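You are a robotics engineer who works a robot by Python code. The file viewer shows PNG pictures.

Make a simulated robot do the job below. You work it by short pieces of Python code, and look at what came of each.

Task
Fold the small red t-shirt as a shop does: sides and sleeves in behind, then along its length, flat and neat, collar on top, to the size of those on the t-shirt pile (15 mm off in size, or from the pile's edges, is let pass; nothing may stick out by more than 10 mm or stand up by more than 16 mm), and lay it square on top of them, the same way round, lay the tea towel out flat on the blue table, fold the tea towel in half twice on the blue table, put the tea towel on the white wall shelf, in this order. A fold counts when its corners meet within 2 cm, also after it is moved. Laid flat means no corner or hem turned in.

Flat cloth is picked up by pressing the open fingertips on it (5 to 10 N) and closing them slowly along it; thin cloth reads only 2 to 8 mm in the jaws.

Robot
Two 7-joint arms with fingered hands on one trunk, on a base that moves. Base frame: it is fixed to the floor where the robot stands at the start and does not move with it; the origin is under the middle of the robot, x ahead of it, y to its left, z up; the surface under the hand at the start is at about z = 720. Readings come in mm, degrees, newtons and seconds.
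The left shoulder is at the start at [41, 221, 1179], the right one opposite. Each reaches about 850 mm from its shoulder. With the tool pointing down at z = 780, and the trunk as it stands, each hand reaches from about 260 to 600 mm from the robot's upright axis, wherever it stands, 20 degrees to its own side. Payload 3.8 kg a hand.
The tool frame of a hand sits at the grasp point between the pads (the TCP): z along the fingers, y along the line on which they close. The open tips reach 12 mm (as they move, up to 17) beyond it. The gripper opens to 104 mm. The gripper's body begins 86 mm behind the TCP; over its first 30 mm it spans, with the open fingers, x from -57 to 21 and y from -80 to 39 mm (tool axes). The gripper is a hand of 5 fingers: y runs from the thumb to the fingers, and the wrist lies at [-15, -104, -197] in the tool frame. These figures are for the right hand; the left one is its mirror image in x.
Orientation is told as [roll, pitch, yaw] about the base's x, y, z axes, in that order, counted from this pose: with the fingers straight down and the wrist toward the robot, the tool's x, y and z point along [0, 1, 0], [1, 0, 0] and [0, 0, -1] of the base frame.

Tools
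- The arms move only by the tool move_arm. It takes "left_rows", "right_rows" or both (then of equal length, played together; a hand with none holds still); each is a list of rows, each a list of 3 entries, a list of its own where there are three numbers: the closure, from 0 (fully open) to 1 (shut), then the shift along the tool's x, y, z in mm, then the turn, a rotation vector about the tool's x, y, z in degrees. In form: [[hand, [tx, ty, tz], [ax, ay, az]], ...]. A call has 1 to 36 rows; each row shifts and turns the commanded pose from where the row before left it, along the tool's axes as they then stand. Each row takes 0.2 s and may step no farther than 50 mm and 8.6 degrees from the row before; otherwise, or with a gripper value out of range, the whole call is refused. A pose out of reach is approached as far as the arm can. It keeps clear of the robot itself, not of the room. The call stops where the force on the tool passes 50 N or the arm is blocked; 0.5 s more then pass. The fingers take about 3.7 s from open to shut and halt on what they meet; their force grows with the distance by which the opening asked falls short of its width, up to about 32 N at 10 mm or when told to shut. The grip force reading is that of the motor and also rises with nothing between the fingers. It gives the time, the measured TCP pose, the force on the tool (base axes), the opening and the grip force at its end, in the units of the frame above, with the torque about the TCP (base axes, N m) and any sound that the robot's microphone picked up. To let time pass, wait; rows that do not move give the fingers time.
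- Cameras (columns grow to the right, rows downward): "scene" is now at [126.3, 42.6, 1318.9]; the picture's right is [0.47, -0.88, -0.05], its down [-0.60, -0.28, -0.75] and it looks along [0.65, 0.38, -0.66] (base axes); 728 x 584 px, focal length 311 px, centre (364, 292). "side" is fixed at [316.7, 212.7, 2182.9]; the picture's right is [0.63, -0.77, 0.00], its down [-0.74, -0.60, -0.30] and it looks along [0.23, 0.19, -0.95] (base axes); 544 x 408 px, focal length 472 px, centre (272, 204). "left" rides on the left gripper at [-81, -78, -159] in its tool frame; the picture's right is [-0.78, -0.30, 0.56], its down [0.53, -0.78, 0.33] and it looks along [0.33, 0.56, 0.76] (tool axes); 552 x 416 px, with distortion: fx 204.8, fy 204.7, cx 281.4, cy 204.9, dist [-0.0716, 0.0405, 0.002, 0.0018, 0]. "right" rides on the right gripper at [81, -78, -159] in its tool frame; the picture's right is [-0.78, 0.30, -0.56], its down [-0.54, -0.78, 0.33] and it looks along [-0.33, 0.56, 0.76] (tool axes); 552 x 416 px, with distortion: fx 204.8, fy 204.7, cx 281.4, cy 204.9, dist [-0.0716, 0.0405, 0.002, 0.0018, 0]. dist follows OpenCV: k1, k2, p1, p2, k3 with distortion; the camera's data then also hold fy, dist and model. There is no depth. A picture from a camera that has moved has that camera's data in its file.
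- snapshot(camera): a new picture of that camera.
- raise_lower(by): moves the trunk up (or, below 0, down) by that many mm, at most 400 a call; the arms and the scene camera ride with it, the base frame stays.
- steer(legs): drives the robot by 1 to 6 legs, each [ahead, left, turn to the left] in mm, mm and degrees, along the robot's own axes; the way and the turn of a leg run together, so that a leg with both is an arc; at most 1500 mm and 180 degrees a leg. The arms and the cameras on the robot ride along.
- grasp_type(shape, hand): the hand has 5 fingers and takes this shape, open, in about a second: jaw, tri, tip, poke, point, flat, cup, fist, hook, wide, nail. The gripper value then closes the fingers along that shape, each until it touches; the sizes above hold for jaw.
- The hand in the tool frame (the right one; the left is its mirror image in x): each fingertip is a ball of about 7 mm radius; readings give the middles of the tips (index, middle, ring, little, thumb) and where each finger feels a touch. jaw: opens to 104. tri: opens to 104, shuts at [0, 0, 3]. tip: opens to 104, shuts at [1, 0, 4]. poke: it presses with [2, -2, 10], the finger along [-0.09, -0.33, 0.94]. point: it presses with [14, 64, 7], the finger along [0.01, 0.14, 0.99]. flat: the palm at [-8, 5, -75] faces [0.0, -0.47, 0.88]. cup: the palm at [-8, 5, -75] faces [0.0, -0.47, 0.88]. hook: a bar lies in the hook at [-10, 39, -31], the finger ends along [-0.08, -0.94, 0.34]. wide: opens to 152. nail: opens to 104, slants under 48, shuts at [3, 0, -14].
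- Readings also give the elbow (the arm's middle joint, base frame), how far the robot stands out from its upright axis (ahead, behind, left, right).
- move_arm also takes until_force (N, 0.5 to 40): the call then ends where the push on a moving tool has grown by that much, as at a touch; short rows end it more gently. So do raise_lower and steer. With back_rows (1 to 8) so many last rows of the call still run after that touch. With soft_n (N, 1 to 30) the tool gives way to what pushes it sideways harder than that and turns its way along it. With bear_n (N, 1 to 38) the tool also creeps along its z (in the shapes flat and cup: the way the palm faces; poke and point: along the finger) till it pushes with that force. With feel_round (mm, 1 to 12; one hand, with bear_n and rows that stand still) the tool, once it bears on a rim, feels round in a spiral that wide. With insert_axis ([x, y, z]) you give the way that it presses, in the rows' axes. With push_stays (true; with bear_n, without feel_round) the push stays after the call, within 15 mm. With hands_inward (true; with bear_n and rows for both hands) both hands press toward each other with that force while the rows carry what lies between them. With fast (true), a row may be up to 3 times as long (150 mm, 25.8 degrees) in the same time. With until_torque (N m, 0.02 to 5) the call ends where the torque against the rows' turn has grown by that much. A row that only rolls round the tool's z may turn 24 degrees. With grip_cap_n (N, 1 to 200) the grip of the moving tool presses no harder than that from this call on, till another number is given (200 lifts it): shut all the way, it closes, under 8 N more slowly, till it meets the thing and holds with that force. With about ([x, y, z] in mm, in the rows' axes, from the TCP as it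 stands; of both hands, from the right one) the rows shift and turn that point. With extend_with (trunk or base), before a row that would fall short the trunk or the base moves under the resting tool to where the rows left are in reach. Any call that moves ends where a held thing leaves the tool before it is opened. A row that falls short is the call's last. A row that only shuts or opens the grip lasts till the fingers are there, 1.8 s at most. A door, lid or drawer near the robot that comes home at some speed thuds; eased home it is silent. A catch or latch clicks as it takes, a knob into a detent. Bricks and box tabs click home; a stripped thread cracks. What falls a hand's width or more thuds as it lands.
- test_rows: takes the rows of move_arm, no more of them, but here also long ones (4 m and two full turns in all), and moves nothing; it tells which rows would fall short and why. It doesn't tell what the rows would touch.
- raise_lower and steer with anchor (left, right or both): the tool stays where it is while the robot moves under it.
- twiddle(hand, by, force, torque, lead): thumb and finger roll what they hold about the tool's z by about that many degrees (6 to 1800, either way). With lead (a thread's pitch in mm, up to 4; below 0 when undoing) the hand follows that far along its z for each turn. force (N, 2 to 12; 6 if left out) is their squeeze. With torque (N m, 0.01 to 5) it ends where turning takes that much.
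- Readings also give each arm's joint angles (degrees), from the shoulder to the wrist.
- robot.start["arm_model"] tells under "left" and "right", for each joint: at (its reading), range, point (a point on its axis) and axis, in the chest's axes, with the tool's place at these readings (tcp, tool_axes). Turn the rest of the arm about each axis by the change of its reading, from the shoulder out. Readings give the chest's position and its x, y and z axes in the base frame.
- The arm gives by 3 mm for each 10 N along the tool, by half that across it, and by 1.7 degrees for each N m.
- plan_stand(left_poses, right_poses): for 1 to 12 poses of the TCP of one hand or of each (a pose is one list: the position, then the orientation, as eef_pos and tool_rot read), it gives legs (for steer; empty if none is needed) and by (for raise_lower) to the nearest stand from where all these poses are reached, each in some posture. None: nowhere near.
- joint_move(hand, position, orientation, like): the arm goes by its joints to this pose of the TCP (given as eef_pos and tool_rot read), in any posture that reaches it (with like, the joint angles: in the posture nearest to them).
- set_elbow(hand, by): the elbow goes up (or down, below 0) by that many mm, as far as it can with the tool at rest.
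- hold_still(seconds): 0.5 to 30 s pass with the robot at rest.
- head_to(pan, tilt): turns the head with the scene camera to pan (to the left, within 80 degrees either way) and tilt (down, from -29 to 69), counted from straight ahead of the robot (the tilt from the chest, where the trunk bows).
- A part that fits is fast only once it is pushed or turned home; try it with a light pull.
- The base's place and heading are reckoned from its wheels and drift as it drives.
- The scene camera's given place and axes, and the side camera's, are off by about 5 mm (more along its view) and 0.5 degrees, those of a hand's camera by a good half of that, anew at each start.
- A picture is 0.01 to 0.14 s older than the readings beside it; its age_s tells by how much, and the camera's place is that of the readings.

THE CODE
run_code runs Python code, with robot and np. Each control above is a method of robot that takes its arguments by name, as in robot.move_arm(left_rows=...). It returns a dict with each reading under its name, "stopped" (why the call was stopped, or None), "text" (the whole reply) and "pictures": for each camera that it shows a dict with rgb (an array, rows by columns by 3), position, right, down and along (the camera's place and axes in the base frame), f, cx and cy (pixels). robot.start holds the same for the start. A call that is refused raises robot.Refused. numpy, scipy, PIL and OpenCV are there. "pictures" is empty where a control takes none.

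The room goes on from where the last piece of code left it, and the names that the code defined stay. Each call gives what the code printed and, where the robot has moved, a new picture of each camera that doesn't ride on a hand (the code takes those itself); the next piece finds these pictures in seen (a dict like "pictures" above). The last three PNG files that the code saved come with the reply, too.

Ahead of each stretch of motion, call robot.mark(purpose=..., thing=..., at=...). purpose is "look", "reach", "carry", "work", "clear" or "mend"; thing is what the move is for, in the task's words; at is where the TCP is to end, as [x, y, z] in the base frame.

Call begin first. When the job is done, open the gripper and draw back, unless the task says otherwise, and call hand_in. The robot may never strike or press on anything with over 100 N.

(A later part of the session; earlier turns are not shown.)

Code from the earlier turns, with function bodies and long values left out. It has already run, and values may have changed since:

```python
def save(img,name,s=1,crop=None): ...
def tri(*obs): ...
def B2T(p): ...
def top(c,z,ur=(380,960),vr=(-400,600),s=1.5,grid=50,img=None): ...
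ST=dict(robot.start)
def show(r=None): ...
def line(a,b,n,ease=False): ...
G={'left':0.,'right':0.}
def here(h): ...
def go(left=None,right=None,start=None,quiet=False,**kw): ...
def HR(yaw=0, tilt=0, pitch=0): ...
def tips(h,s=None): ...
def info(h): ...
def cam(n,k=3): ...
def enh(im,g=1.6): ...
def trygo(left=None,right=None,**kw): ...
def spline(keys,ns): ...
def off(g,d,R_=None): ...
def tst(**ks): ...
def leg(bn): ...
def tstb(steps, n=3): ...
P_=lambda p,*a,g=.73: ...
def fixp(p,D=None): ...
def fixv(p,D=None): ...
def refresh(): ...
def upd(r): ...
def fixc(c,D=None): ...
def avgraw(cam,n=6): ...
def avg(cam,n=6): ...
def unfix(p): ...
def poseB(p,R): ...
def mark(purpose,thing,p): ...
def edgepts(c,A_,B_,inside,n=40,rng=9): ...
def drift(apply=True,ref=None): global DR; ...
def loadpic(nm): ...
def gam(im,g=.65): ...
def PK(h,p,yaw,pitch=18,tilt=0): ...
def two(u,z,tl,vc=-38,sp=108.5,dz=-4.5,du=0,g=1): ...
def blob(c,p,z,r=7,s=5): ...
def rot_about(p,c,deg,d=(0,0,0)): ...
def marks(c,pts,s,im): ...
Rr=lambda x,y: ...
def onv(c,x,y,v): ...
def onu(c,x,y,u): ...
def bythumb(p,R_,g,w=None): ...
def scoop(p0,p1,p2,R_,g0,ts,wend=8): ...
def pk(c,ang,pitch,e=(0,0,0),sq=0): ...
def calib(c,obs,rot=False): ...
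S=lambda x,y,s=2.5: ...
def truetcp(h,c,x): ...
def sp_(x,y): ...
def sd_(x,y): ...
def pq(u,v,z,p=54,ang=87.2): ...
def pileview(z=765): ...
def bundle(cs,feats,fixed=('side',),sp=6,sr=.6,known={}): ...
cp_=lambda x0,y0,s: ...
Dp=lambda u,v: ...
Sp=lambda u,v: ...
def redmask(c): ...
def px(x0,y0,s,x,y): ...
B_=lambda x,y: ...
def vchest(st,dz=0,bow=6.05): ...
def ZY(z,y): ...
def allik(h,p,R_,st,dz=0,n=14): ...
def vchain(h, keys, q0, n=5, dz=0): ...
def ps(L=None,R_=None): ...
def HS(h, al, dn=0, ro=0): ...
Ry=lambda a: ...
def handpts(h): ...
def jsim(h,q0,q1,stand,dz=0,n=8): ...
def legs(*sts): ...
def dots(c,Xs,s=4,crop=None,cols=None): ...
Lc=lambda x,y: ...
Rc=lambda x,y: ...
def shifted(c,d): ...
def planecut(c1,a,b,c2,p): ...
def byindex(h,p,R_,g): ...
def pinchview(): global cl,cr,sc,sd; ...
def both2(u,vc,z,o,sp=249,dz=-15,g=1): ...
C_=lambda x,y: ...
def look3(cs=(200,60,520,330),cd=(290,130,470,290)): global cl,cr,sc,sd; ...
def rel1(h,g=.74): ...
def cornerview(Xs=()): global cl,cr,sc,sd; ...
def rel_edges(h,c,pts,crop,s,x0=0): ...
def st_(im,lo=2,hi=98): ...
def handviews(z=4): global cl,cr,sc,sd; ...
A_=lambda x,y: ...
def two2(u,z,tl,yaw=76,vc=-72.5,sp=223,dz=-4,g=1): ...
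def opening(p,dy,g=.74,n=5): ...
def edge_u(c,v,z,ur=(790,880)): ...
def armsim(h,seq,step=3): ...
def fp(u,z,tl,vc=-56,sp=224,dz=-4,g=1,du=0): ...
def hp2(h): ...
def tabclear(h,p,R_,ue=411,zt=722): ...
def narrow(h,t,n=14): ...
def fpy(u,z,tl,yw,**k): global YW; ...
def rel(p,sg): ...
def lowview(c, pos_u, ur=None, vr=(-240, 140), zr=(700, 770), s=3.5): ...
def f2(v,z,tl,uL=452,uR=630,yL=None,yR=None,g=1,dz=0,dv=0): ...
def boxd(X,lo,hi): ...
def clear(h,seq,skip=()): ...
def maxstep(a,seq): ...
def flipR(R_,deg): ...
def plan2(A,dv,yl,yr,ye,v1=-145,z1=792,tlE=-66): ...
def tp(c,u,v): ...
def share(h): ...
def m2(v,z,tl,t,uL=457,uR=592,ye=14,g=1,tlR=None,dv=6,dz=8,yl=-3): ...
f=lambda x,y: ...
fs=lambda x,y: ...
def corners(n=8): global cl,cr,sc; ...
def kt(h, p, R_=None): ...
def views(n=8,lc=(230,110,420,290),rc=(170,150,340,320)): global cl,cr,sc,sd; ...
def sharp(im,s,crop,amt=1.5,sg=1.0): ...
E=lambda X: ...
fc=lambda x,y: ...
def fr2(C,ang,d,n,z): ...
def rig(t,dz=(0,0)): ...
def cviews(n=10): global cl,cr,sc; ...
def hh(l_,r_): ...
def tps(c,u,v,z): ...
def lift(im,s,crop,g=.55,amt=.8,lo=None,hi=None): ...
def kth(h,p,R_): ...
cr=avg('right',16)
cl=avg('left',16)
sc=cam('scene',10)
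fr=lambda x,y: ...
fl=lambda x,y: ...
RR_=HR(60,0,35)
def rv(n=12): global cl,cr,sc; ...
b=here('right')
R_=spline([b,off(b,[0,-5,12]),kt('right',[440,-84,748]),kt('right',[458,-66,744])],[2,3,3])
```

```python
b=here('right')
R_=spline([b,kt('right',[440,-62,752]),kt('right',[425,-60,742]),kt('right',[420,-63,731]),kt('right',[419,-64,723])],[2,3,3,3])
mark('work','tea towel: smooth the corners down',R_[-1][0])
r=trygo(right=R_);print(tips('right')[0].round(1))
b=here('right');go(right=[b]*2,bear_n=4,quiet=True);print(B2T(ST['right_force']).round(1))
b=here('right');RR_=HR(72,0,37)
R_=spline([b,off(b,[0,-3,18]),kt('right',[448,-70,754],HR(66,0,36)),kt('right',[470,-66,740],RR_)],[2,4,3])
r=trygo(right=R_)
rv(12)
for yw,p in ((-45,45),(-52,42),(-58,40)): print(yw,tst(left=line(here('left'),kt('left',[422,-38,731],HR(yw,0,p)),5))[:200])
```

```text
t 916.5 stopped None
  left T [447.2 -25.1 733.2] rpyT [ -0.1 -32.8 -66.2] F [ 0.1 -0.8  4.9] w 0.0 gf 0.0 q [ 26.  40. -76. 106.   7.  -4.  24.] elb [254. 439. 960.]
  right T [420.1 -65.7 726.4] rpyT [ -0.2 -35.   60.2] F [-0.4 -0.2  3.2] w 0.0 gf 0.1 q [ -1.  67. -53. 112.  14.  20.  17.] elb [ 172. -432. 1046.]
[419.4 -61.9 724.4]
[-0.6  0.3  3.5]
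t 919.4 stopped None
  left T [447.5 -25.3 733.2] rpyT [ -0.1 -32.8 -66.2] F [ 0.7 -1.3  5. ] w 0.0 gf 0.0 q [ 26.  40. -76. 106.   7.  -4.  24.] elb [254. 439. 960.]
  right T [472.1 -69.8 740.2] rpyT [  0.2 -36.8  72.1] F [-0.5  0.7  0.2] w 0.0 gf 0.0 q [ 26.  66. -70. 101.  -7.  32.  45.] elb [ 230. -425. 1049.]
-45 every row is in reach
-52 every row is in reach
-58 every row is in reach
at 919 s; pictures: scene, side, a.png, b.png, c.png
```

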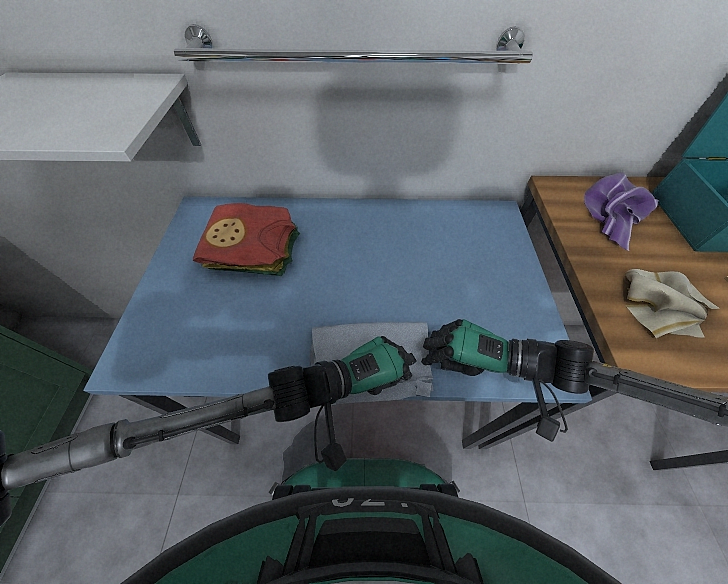

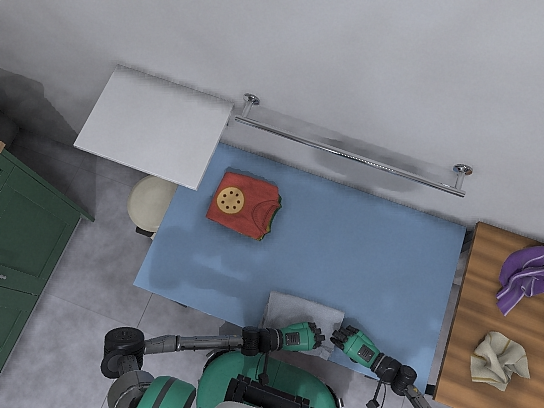

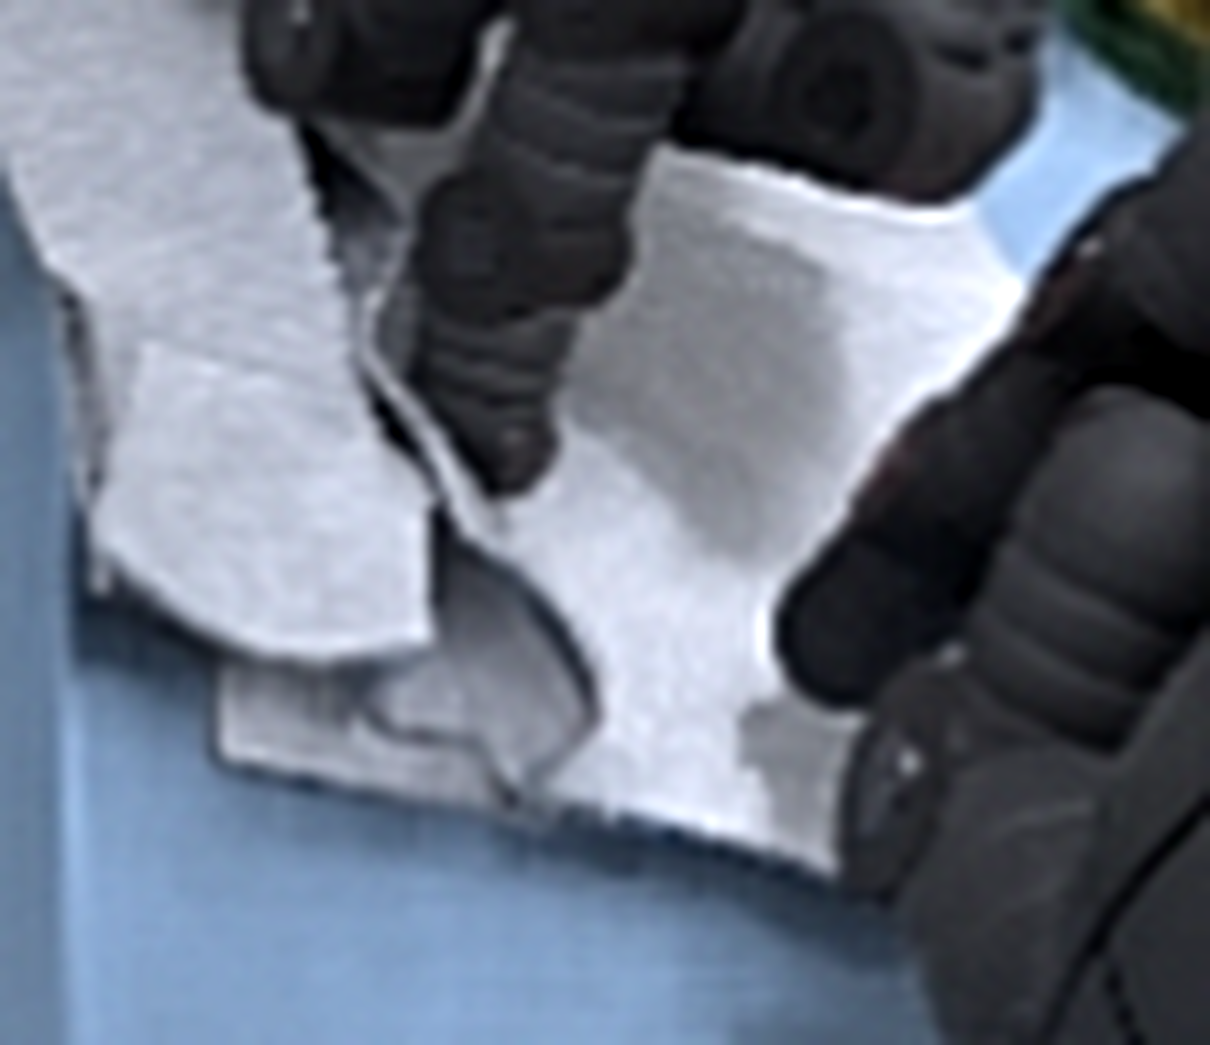

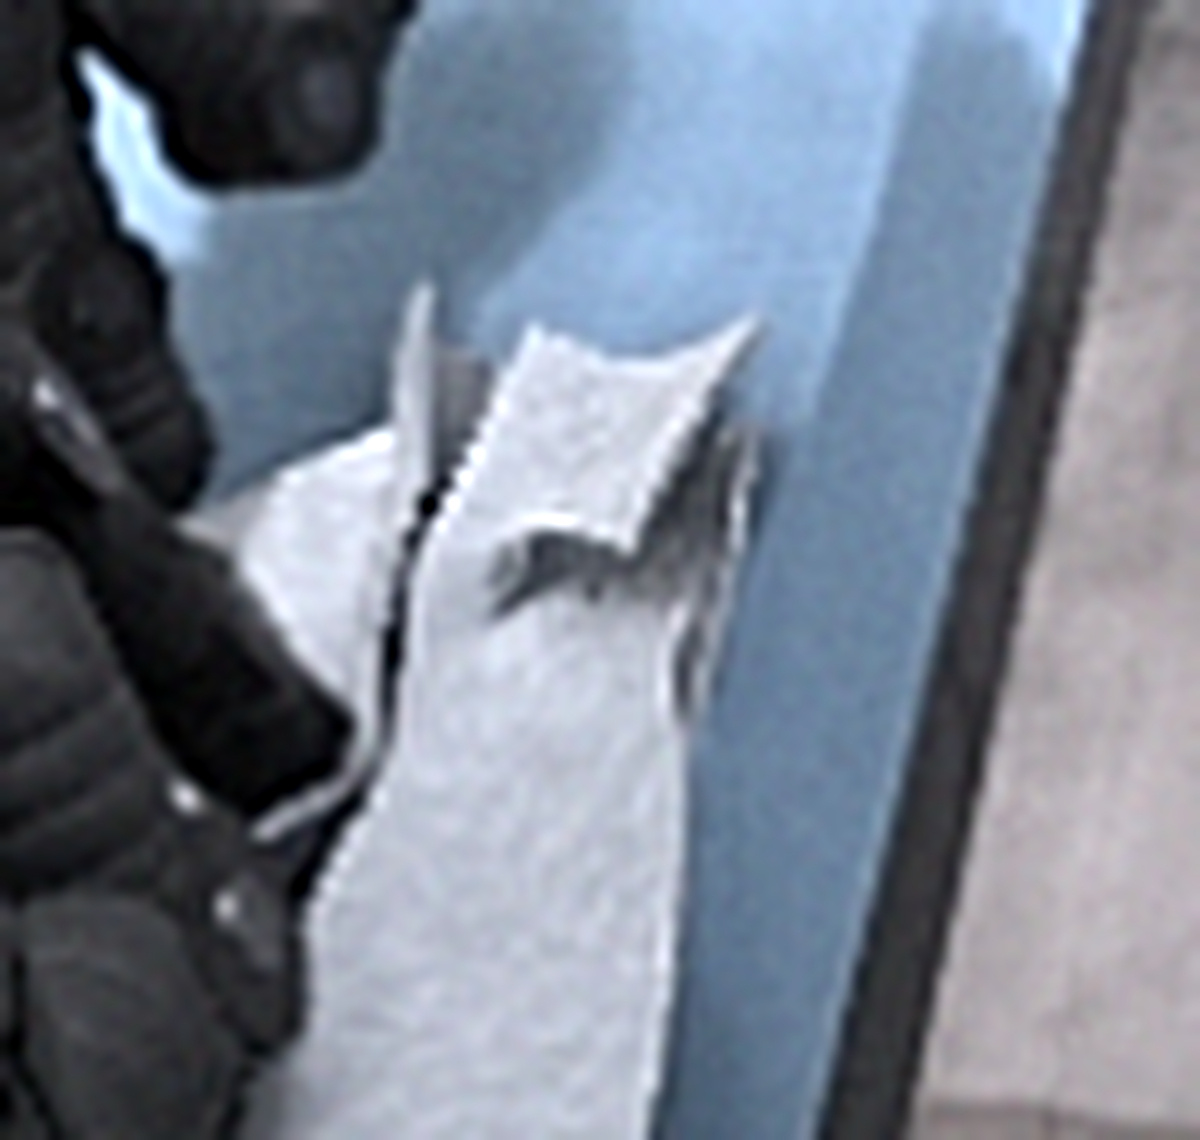

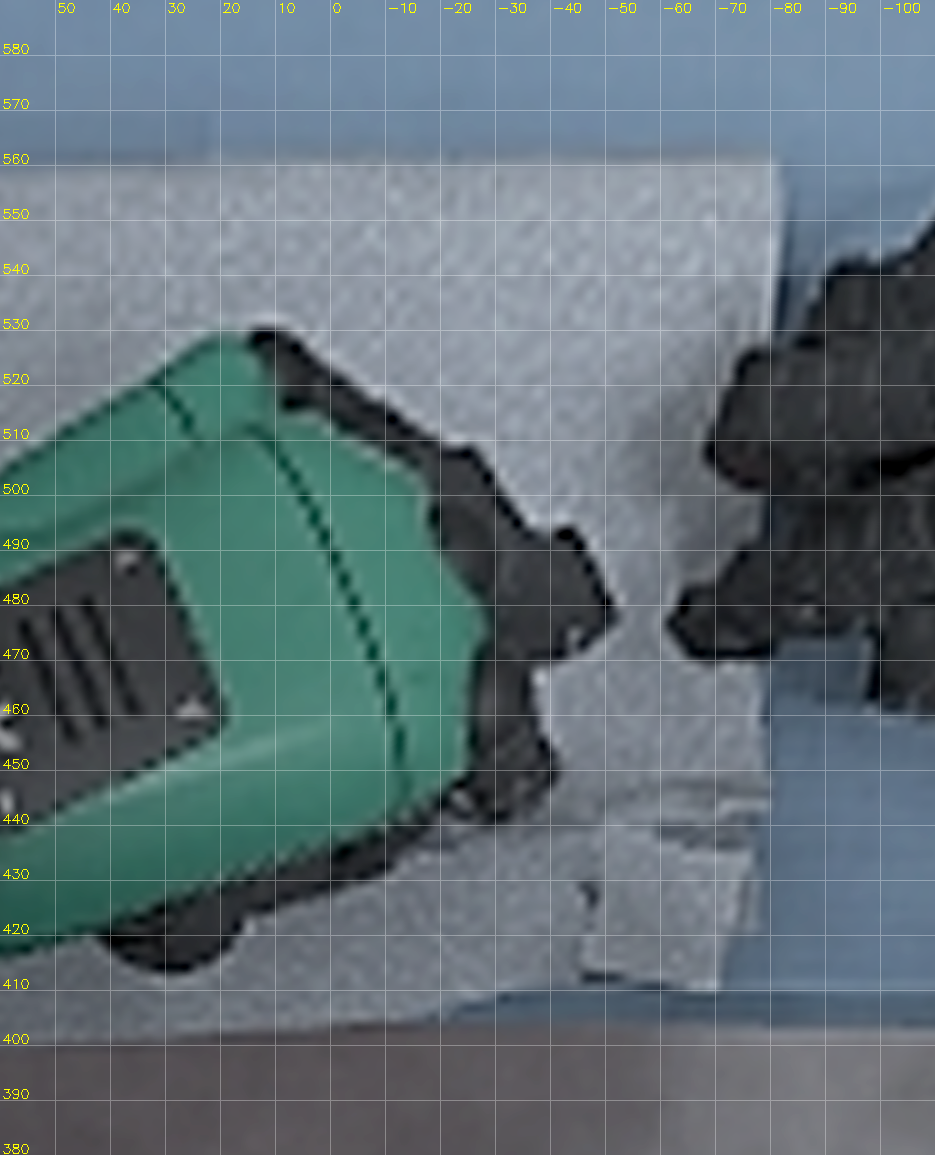

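```python
import inspect, linecache
rv(4)
info() if False else None
```

```text
at 919 s; pictures: a.png, b.png, c.png
```

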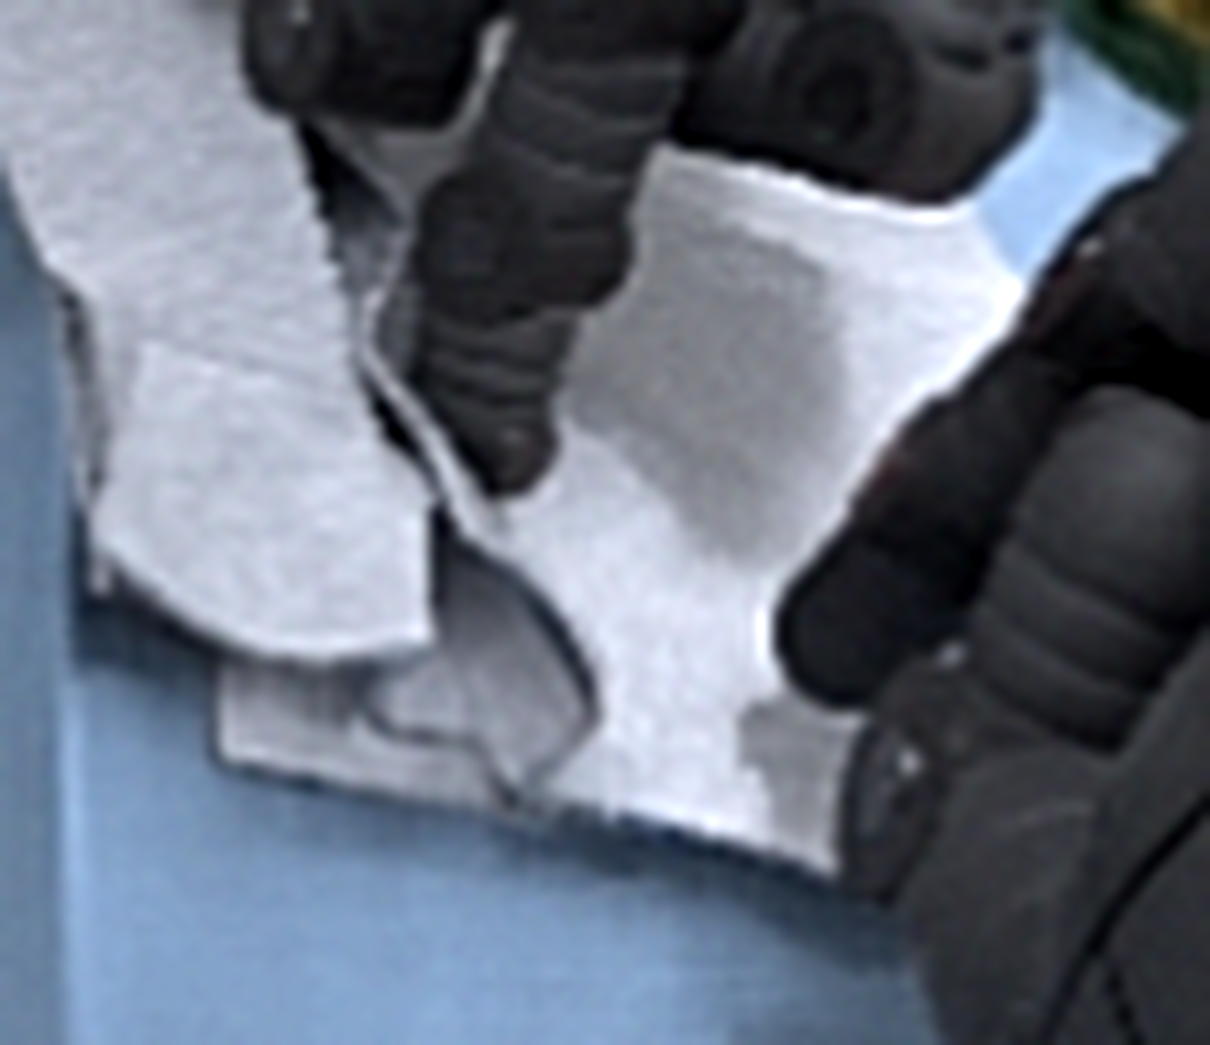

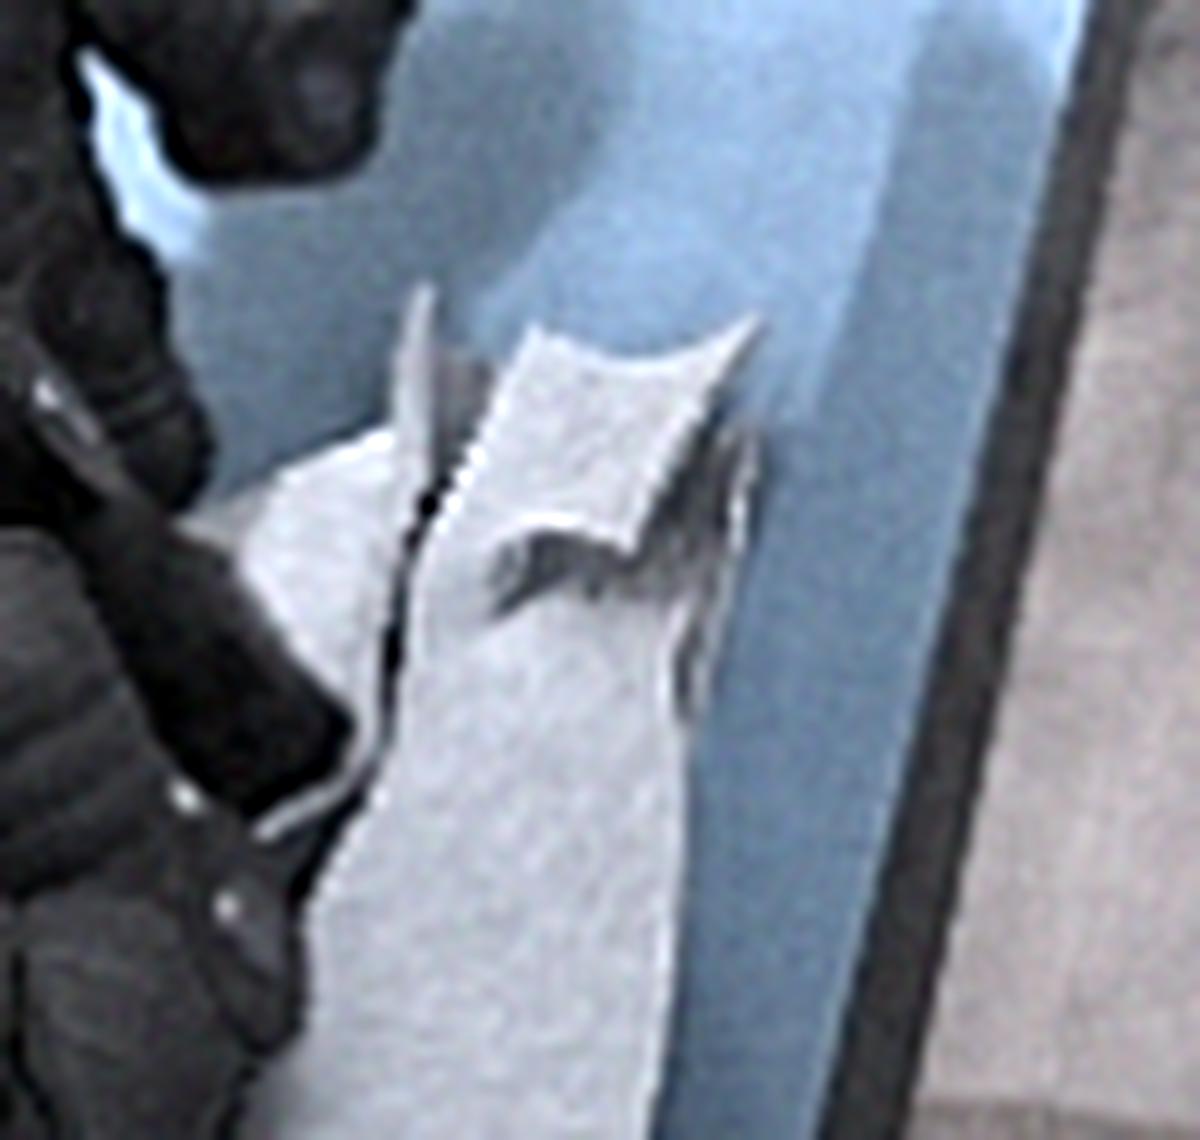

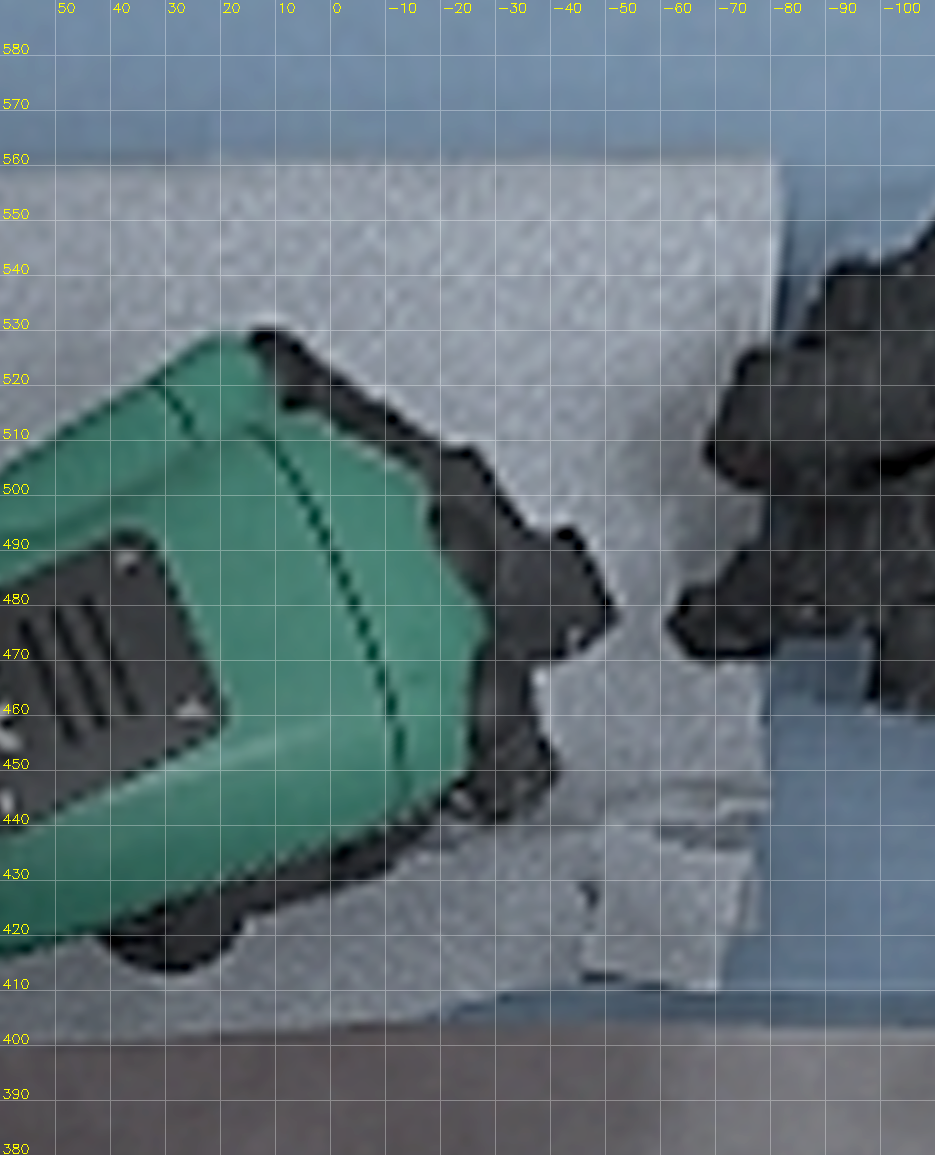

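```python
sd=cam('side',8)
save(enh(top(sc,726,(370,600),(-120,200),3.6,10),1.2),'a.png')
save(lift(cl['rgb'],2,(0,0,552,416),1.,.5),'b.png')
save(lift(cr['rgb'],2,(0,0,552,416),1.,.5),'c.png')
show()
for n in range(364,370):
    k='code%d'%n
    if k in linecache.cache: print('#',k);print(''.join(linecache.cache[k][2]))
```

```text
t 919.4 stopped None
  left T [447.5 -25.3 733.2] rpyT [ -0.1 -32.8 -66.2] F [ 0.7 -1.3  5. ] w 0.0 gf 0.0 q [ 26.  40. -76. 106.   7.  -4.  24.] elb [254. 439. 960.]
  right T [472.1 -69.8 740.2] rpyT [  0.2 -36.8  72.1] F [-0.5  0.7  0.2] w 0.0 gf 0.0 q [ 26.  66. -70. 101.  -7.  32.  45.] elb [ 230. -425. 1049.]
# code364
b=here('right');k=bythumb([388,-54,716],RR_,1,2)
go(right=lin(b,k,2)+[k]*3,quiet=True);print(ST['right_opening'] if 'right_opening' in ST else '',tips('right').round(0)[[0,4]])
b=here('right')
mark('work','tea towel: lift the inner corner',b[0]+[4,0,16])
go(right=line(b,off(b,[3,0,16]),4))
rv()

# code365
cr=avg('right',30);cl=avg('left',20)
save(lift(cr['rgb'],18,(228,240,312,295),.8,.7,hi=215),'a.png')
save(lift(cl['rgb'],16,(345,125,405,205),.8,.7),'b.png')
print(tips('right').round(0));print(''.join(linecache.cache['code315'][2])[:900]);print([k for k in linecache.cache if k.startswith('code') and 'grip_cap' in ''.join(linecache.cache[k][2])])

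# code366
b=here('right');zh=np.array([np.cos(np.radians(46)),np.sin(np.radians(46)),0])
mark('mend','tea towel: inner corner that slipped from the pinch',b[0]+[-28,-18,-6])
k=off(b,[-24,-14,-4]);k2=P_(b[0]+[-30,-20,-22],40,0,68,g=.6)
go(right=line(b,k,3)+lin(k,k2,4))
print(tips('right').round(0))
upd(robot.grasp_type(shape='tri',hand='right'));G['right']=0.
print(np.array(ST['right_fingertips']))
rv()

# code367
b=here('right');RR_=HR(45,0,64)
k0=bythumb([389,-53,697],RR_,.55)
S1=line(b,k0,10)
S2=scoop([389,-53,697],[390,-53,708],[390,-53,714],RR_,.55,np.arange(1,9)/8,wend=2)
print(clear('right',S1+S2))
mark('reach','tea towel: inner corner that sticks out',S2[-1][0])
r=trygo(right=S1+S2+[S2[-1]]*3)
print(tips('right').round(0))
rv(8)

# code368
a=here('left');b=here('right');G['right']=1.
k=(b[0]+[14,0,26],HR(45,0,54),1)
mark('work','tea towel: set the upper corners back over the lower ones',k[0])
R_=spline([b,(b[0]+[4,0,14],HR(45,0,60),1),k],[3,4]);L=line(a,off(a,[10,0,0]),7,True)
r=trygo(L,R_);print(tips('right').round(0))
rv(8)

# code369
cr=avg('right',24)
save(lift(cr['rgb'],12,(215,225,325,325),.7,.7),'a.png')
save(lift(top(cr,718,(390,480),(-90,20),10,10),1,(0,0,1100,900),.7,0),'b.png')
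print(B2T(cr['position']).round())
at 919 s; pictures: a.png, b.png, c.png
```

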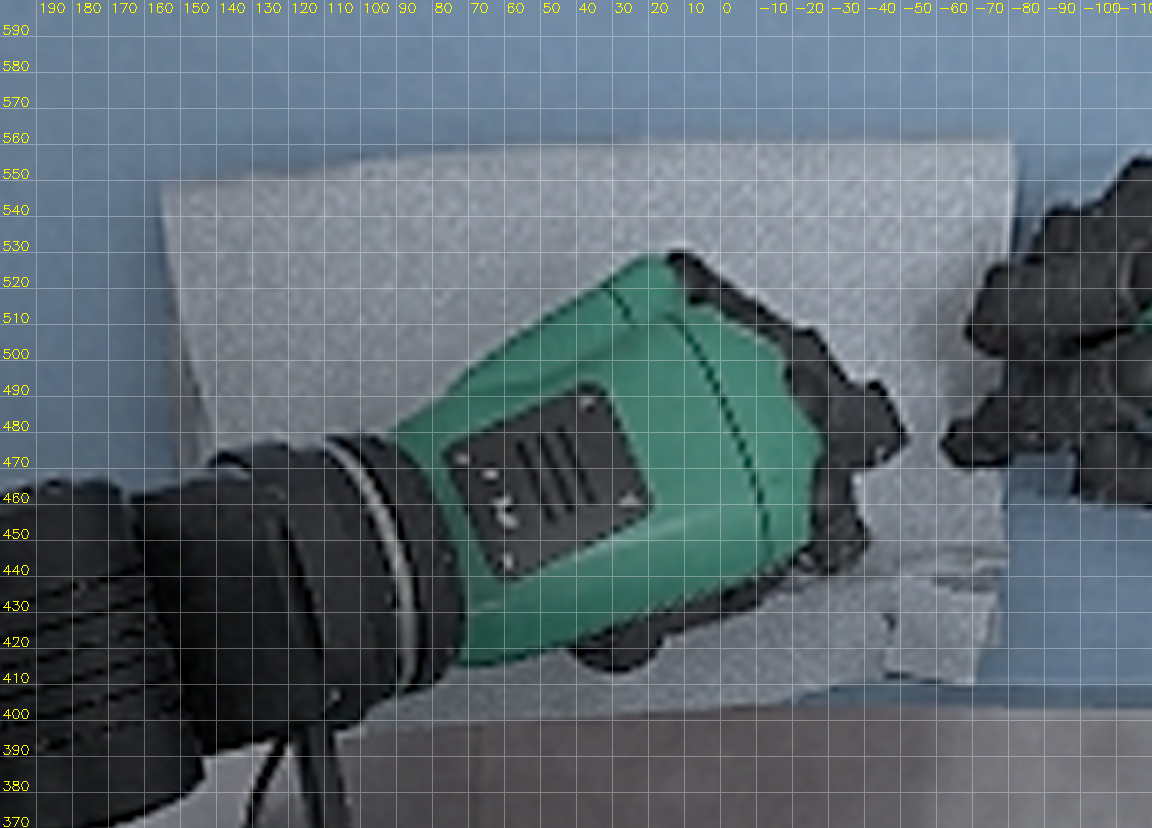

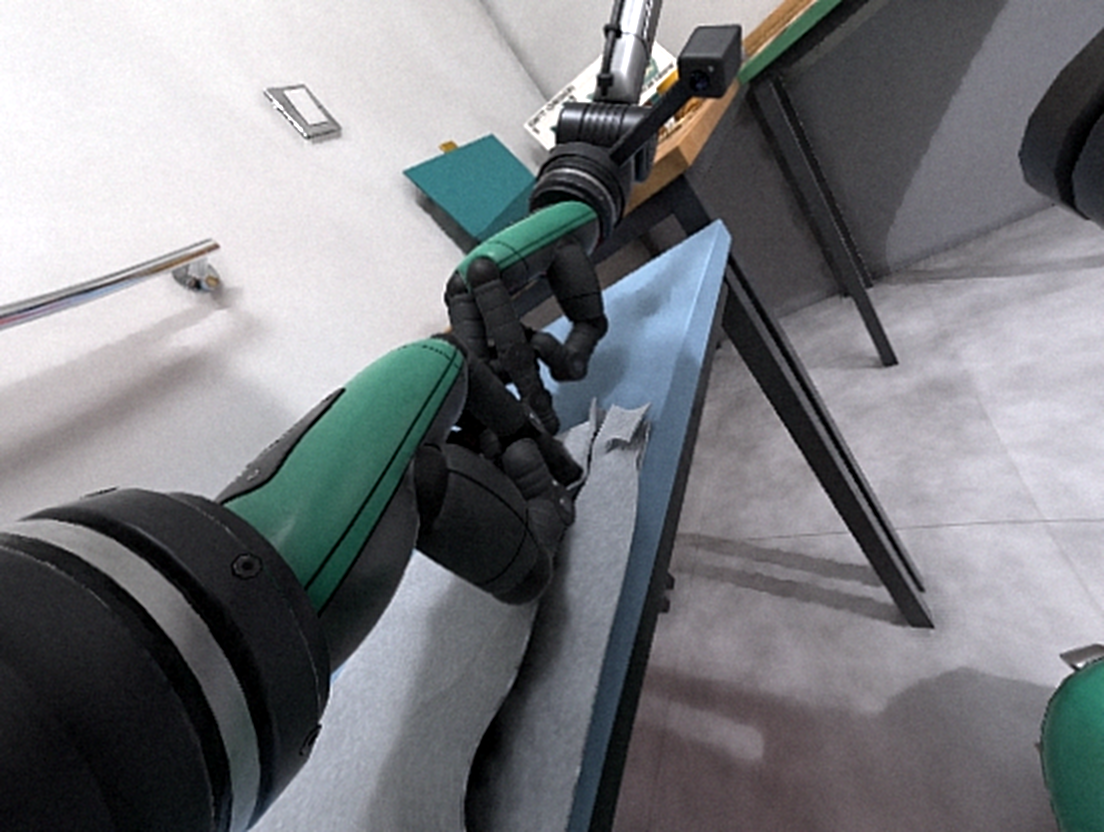

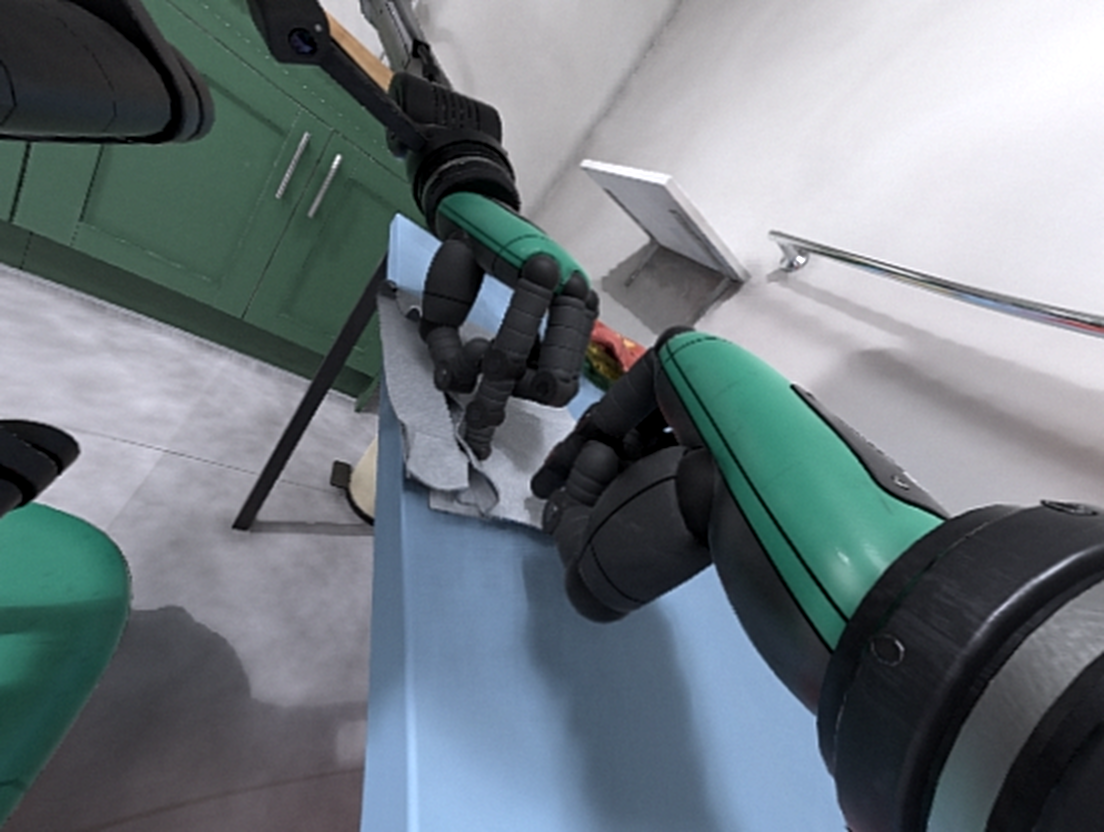

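```python
cr=avg('right',30);cl=avg('left',30)
fr=lambda x,y:(cr,*px(195,185,11,x,y));fl=lambda x,y:(cl,*px(262,175,12,x,y))
for n,l_,r_ in [('L4tip',(428,288),(597,712)),('L4base',(400,430),(530,805)),('L3c',(762,315),(95,530)),('L3hemtop',(535,325),(432,638)),('L3sidekink',(632,552),(145,345)),('L1',(752,430),(98,590)),('L4edge',(362,775),(370,350))]:
    X,e=tri(fl(*l_),fr(*r_));print(n,B2T(X).round(1),e)
save(lift(cr['rgb'],20,(198,215,262,268),.9,.7),'a.png');save(lift(cl['rgb'],20,(280,192,335,250),.9,.7),'b.png')
print(B2T(cr['position']).round(),B2T(cl['position']).round())
```

```text
L4tip [444.  -82.9 737.2] [5.8, 5.8]
L4base [451.  -77.7 725.2] [9.0, 9.0]
L3c [409.  -71.9 729.5] [5.7, 5.7]
L3hemtop [432.5 -76.8 733.5] [5.2, 5.2]
L3sidekink [414.6 -46.5 729. ] [5.7, 5.7]
L1 [413.9 -68.  721.7] [5.9, 5.9]
L4edge [438.3 -31.1 727.2] [5.2, 5.2]
[ 348. -197.  821.] [313.  81. 825.]
at 919 s; pictures: a.png, b.png
```

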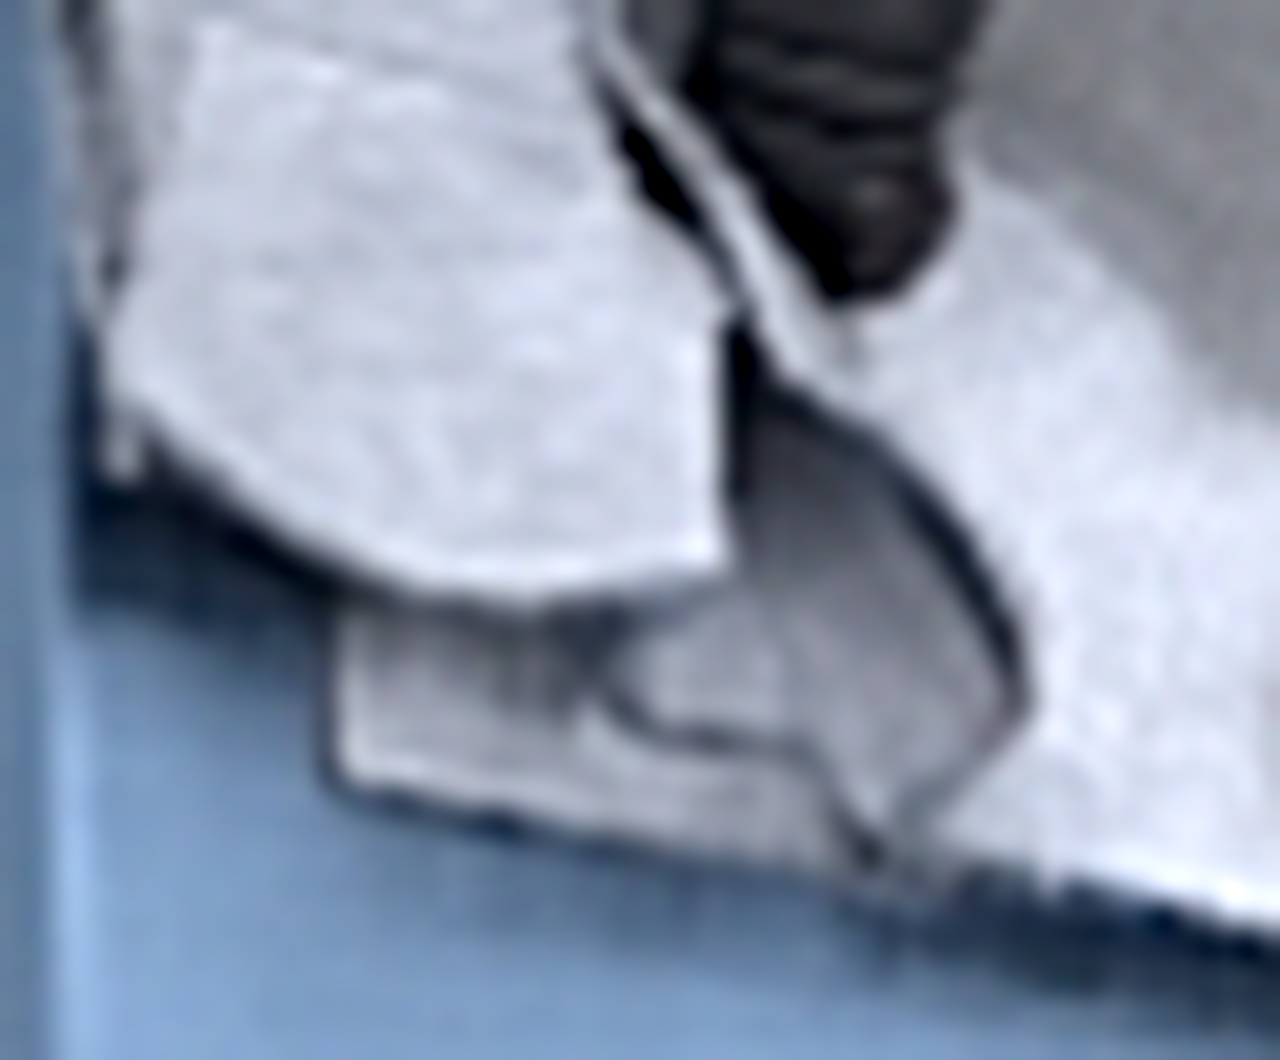

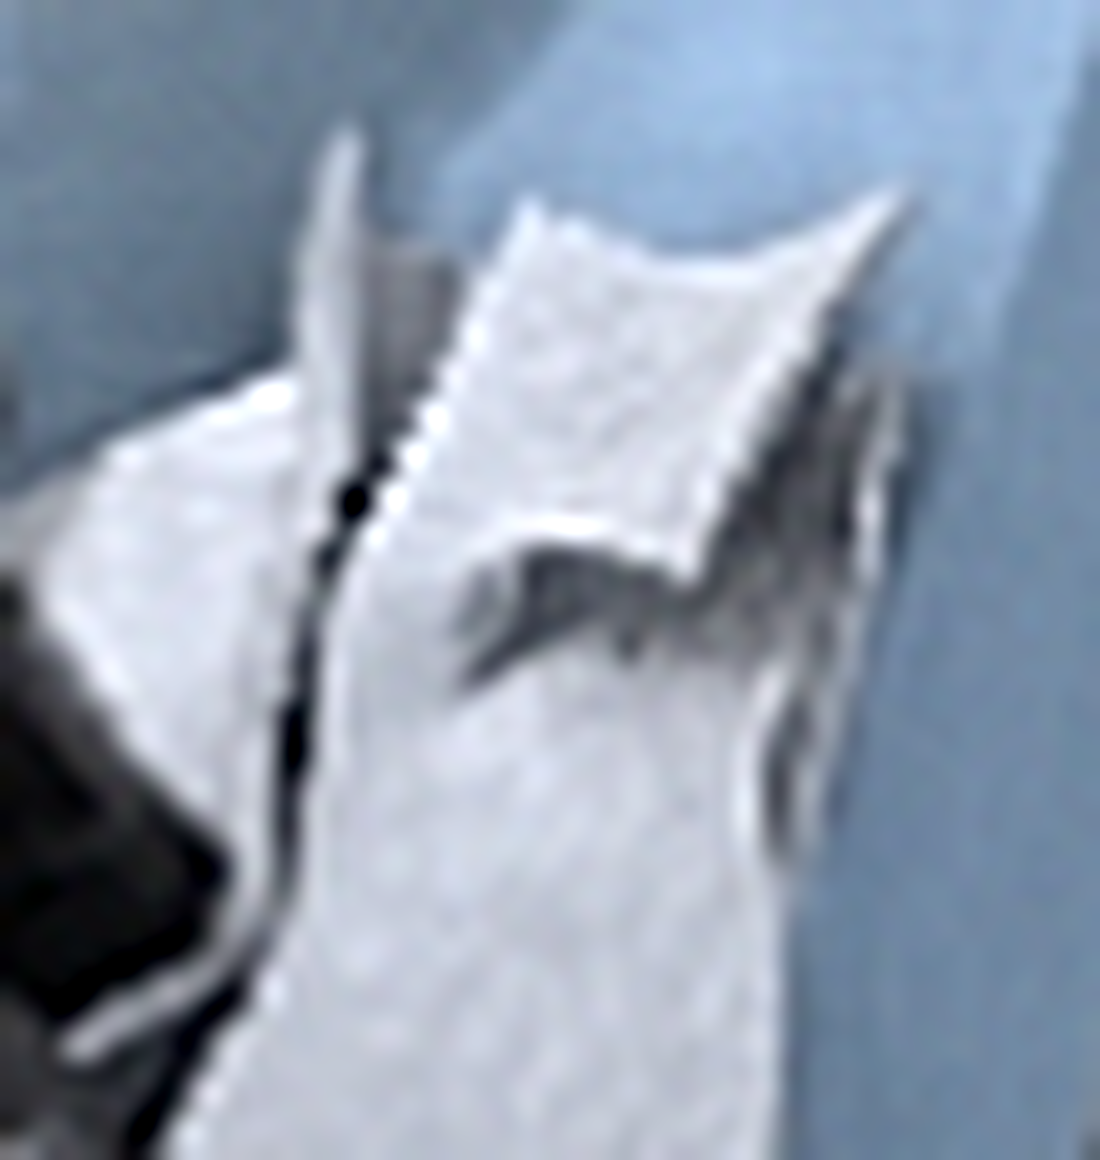

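```python
a=here('left');b=here('right');RL_=HR(-48,0,45);RR_=HR(72,0,39)
L=spline([a,off(a,[-2,0,16]),kt('left',[428,-52,752],RL_),kt('left',[424,-59,741],RL_),kt('left',[424,-59,733.5],RL_)],[3,4,2,3])
R_=spline([b,kt('right',[467,-70,738],RR_),kt('right',[464,-71,728.5],RR_)],[7,5])
print(maxstep(a,L),clear('left',L),clear('right',R_))
mark('work','tea towel: hold the inner corner down',L[-1][0])
r=trygo(L,R_);print(tips('left')[0].round(1),tips('right')[0].round(1))
def rv(n=12):
    global cl,cr,sc
    cr=avg('right',n);cl=avg('left',n);sc=cam('scene',n)
    save(lift(cr['rgb'],12,(195,190,295,280),1.,.7),'a.png');save(lift(cl['rgb'],12,(250,180,350,275),1.,.7),'b.png')
    save(enh(top(sc,726,(380,590),(-110,60),5.5,10),1.2),'c.png')
rv()
```

```text
(np.float64(9.4), np.float64(5.5)) {'table': (-3, 11, 1)} {'wood': (30, 9, 11), 'table': (-6, 11, 1)}
NOT MOVED: left hand would fall short: row 9 (row 9: the arm would meet the robot's body; short by 5.0 mm and 0.0 degrees; the last pose is in reach with the trunk moved by -50.0 mm; with extend_with the robot looks for a place from which the rows are in reach)
left fingertips at the last pose, as now bent (base frame): [[427.0, 91.0, 731.0], [396.0, 120.0, 762.0], [396.0, 137.0, 765.0], [398.0, 150.0, 769.0], [393.0, 104.0, 758.0]]
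right fingertips at the last pose, as now bent (base frame): [[469.0, 94.0, 729.0], [481.0, 60.0, 765.0], [497.0, 53.0, 769.0], [509.0, 47.0, 773.0], [466.0, 64.0, 761.0]]
[447.6 -30.8 731.7] [470.1 -68.4 738.2]
at 919 s; pictures: scene, side, a.png, b.png, c.png
```

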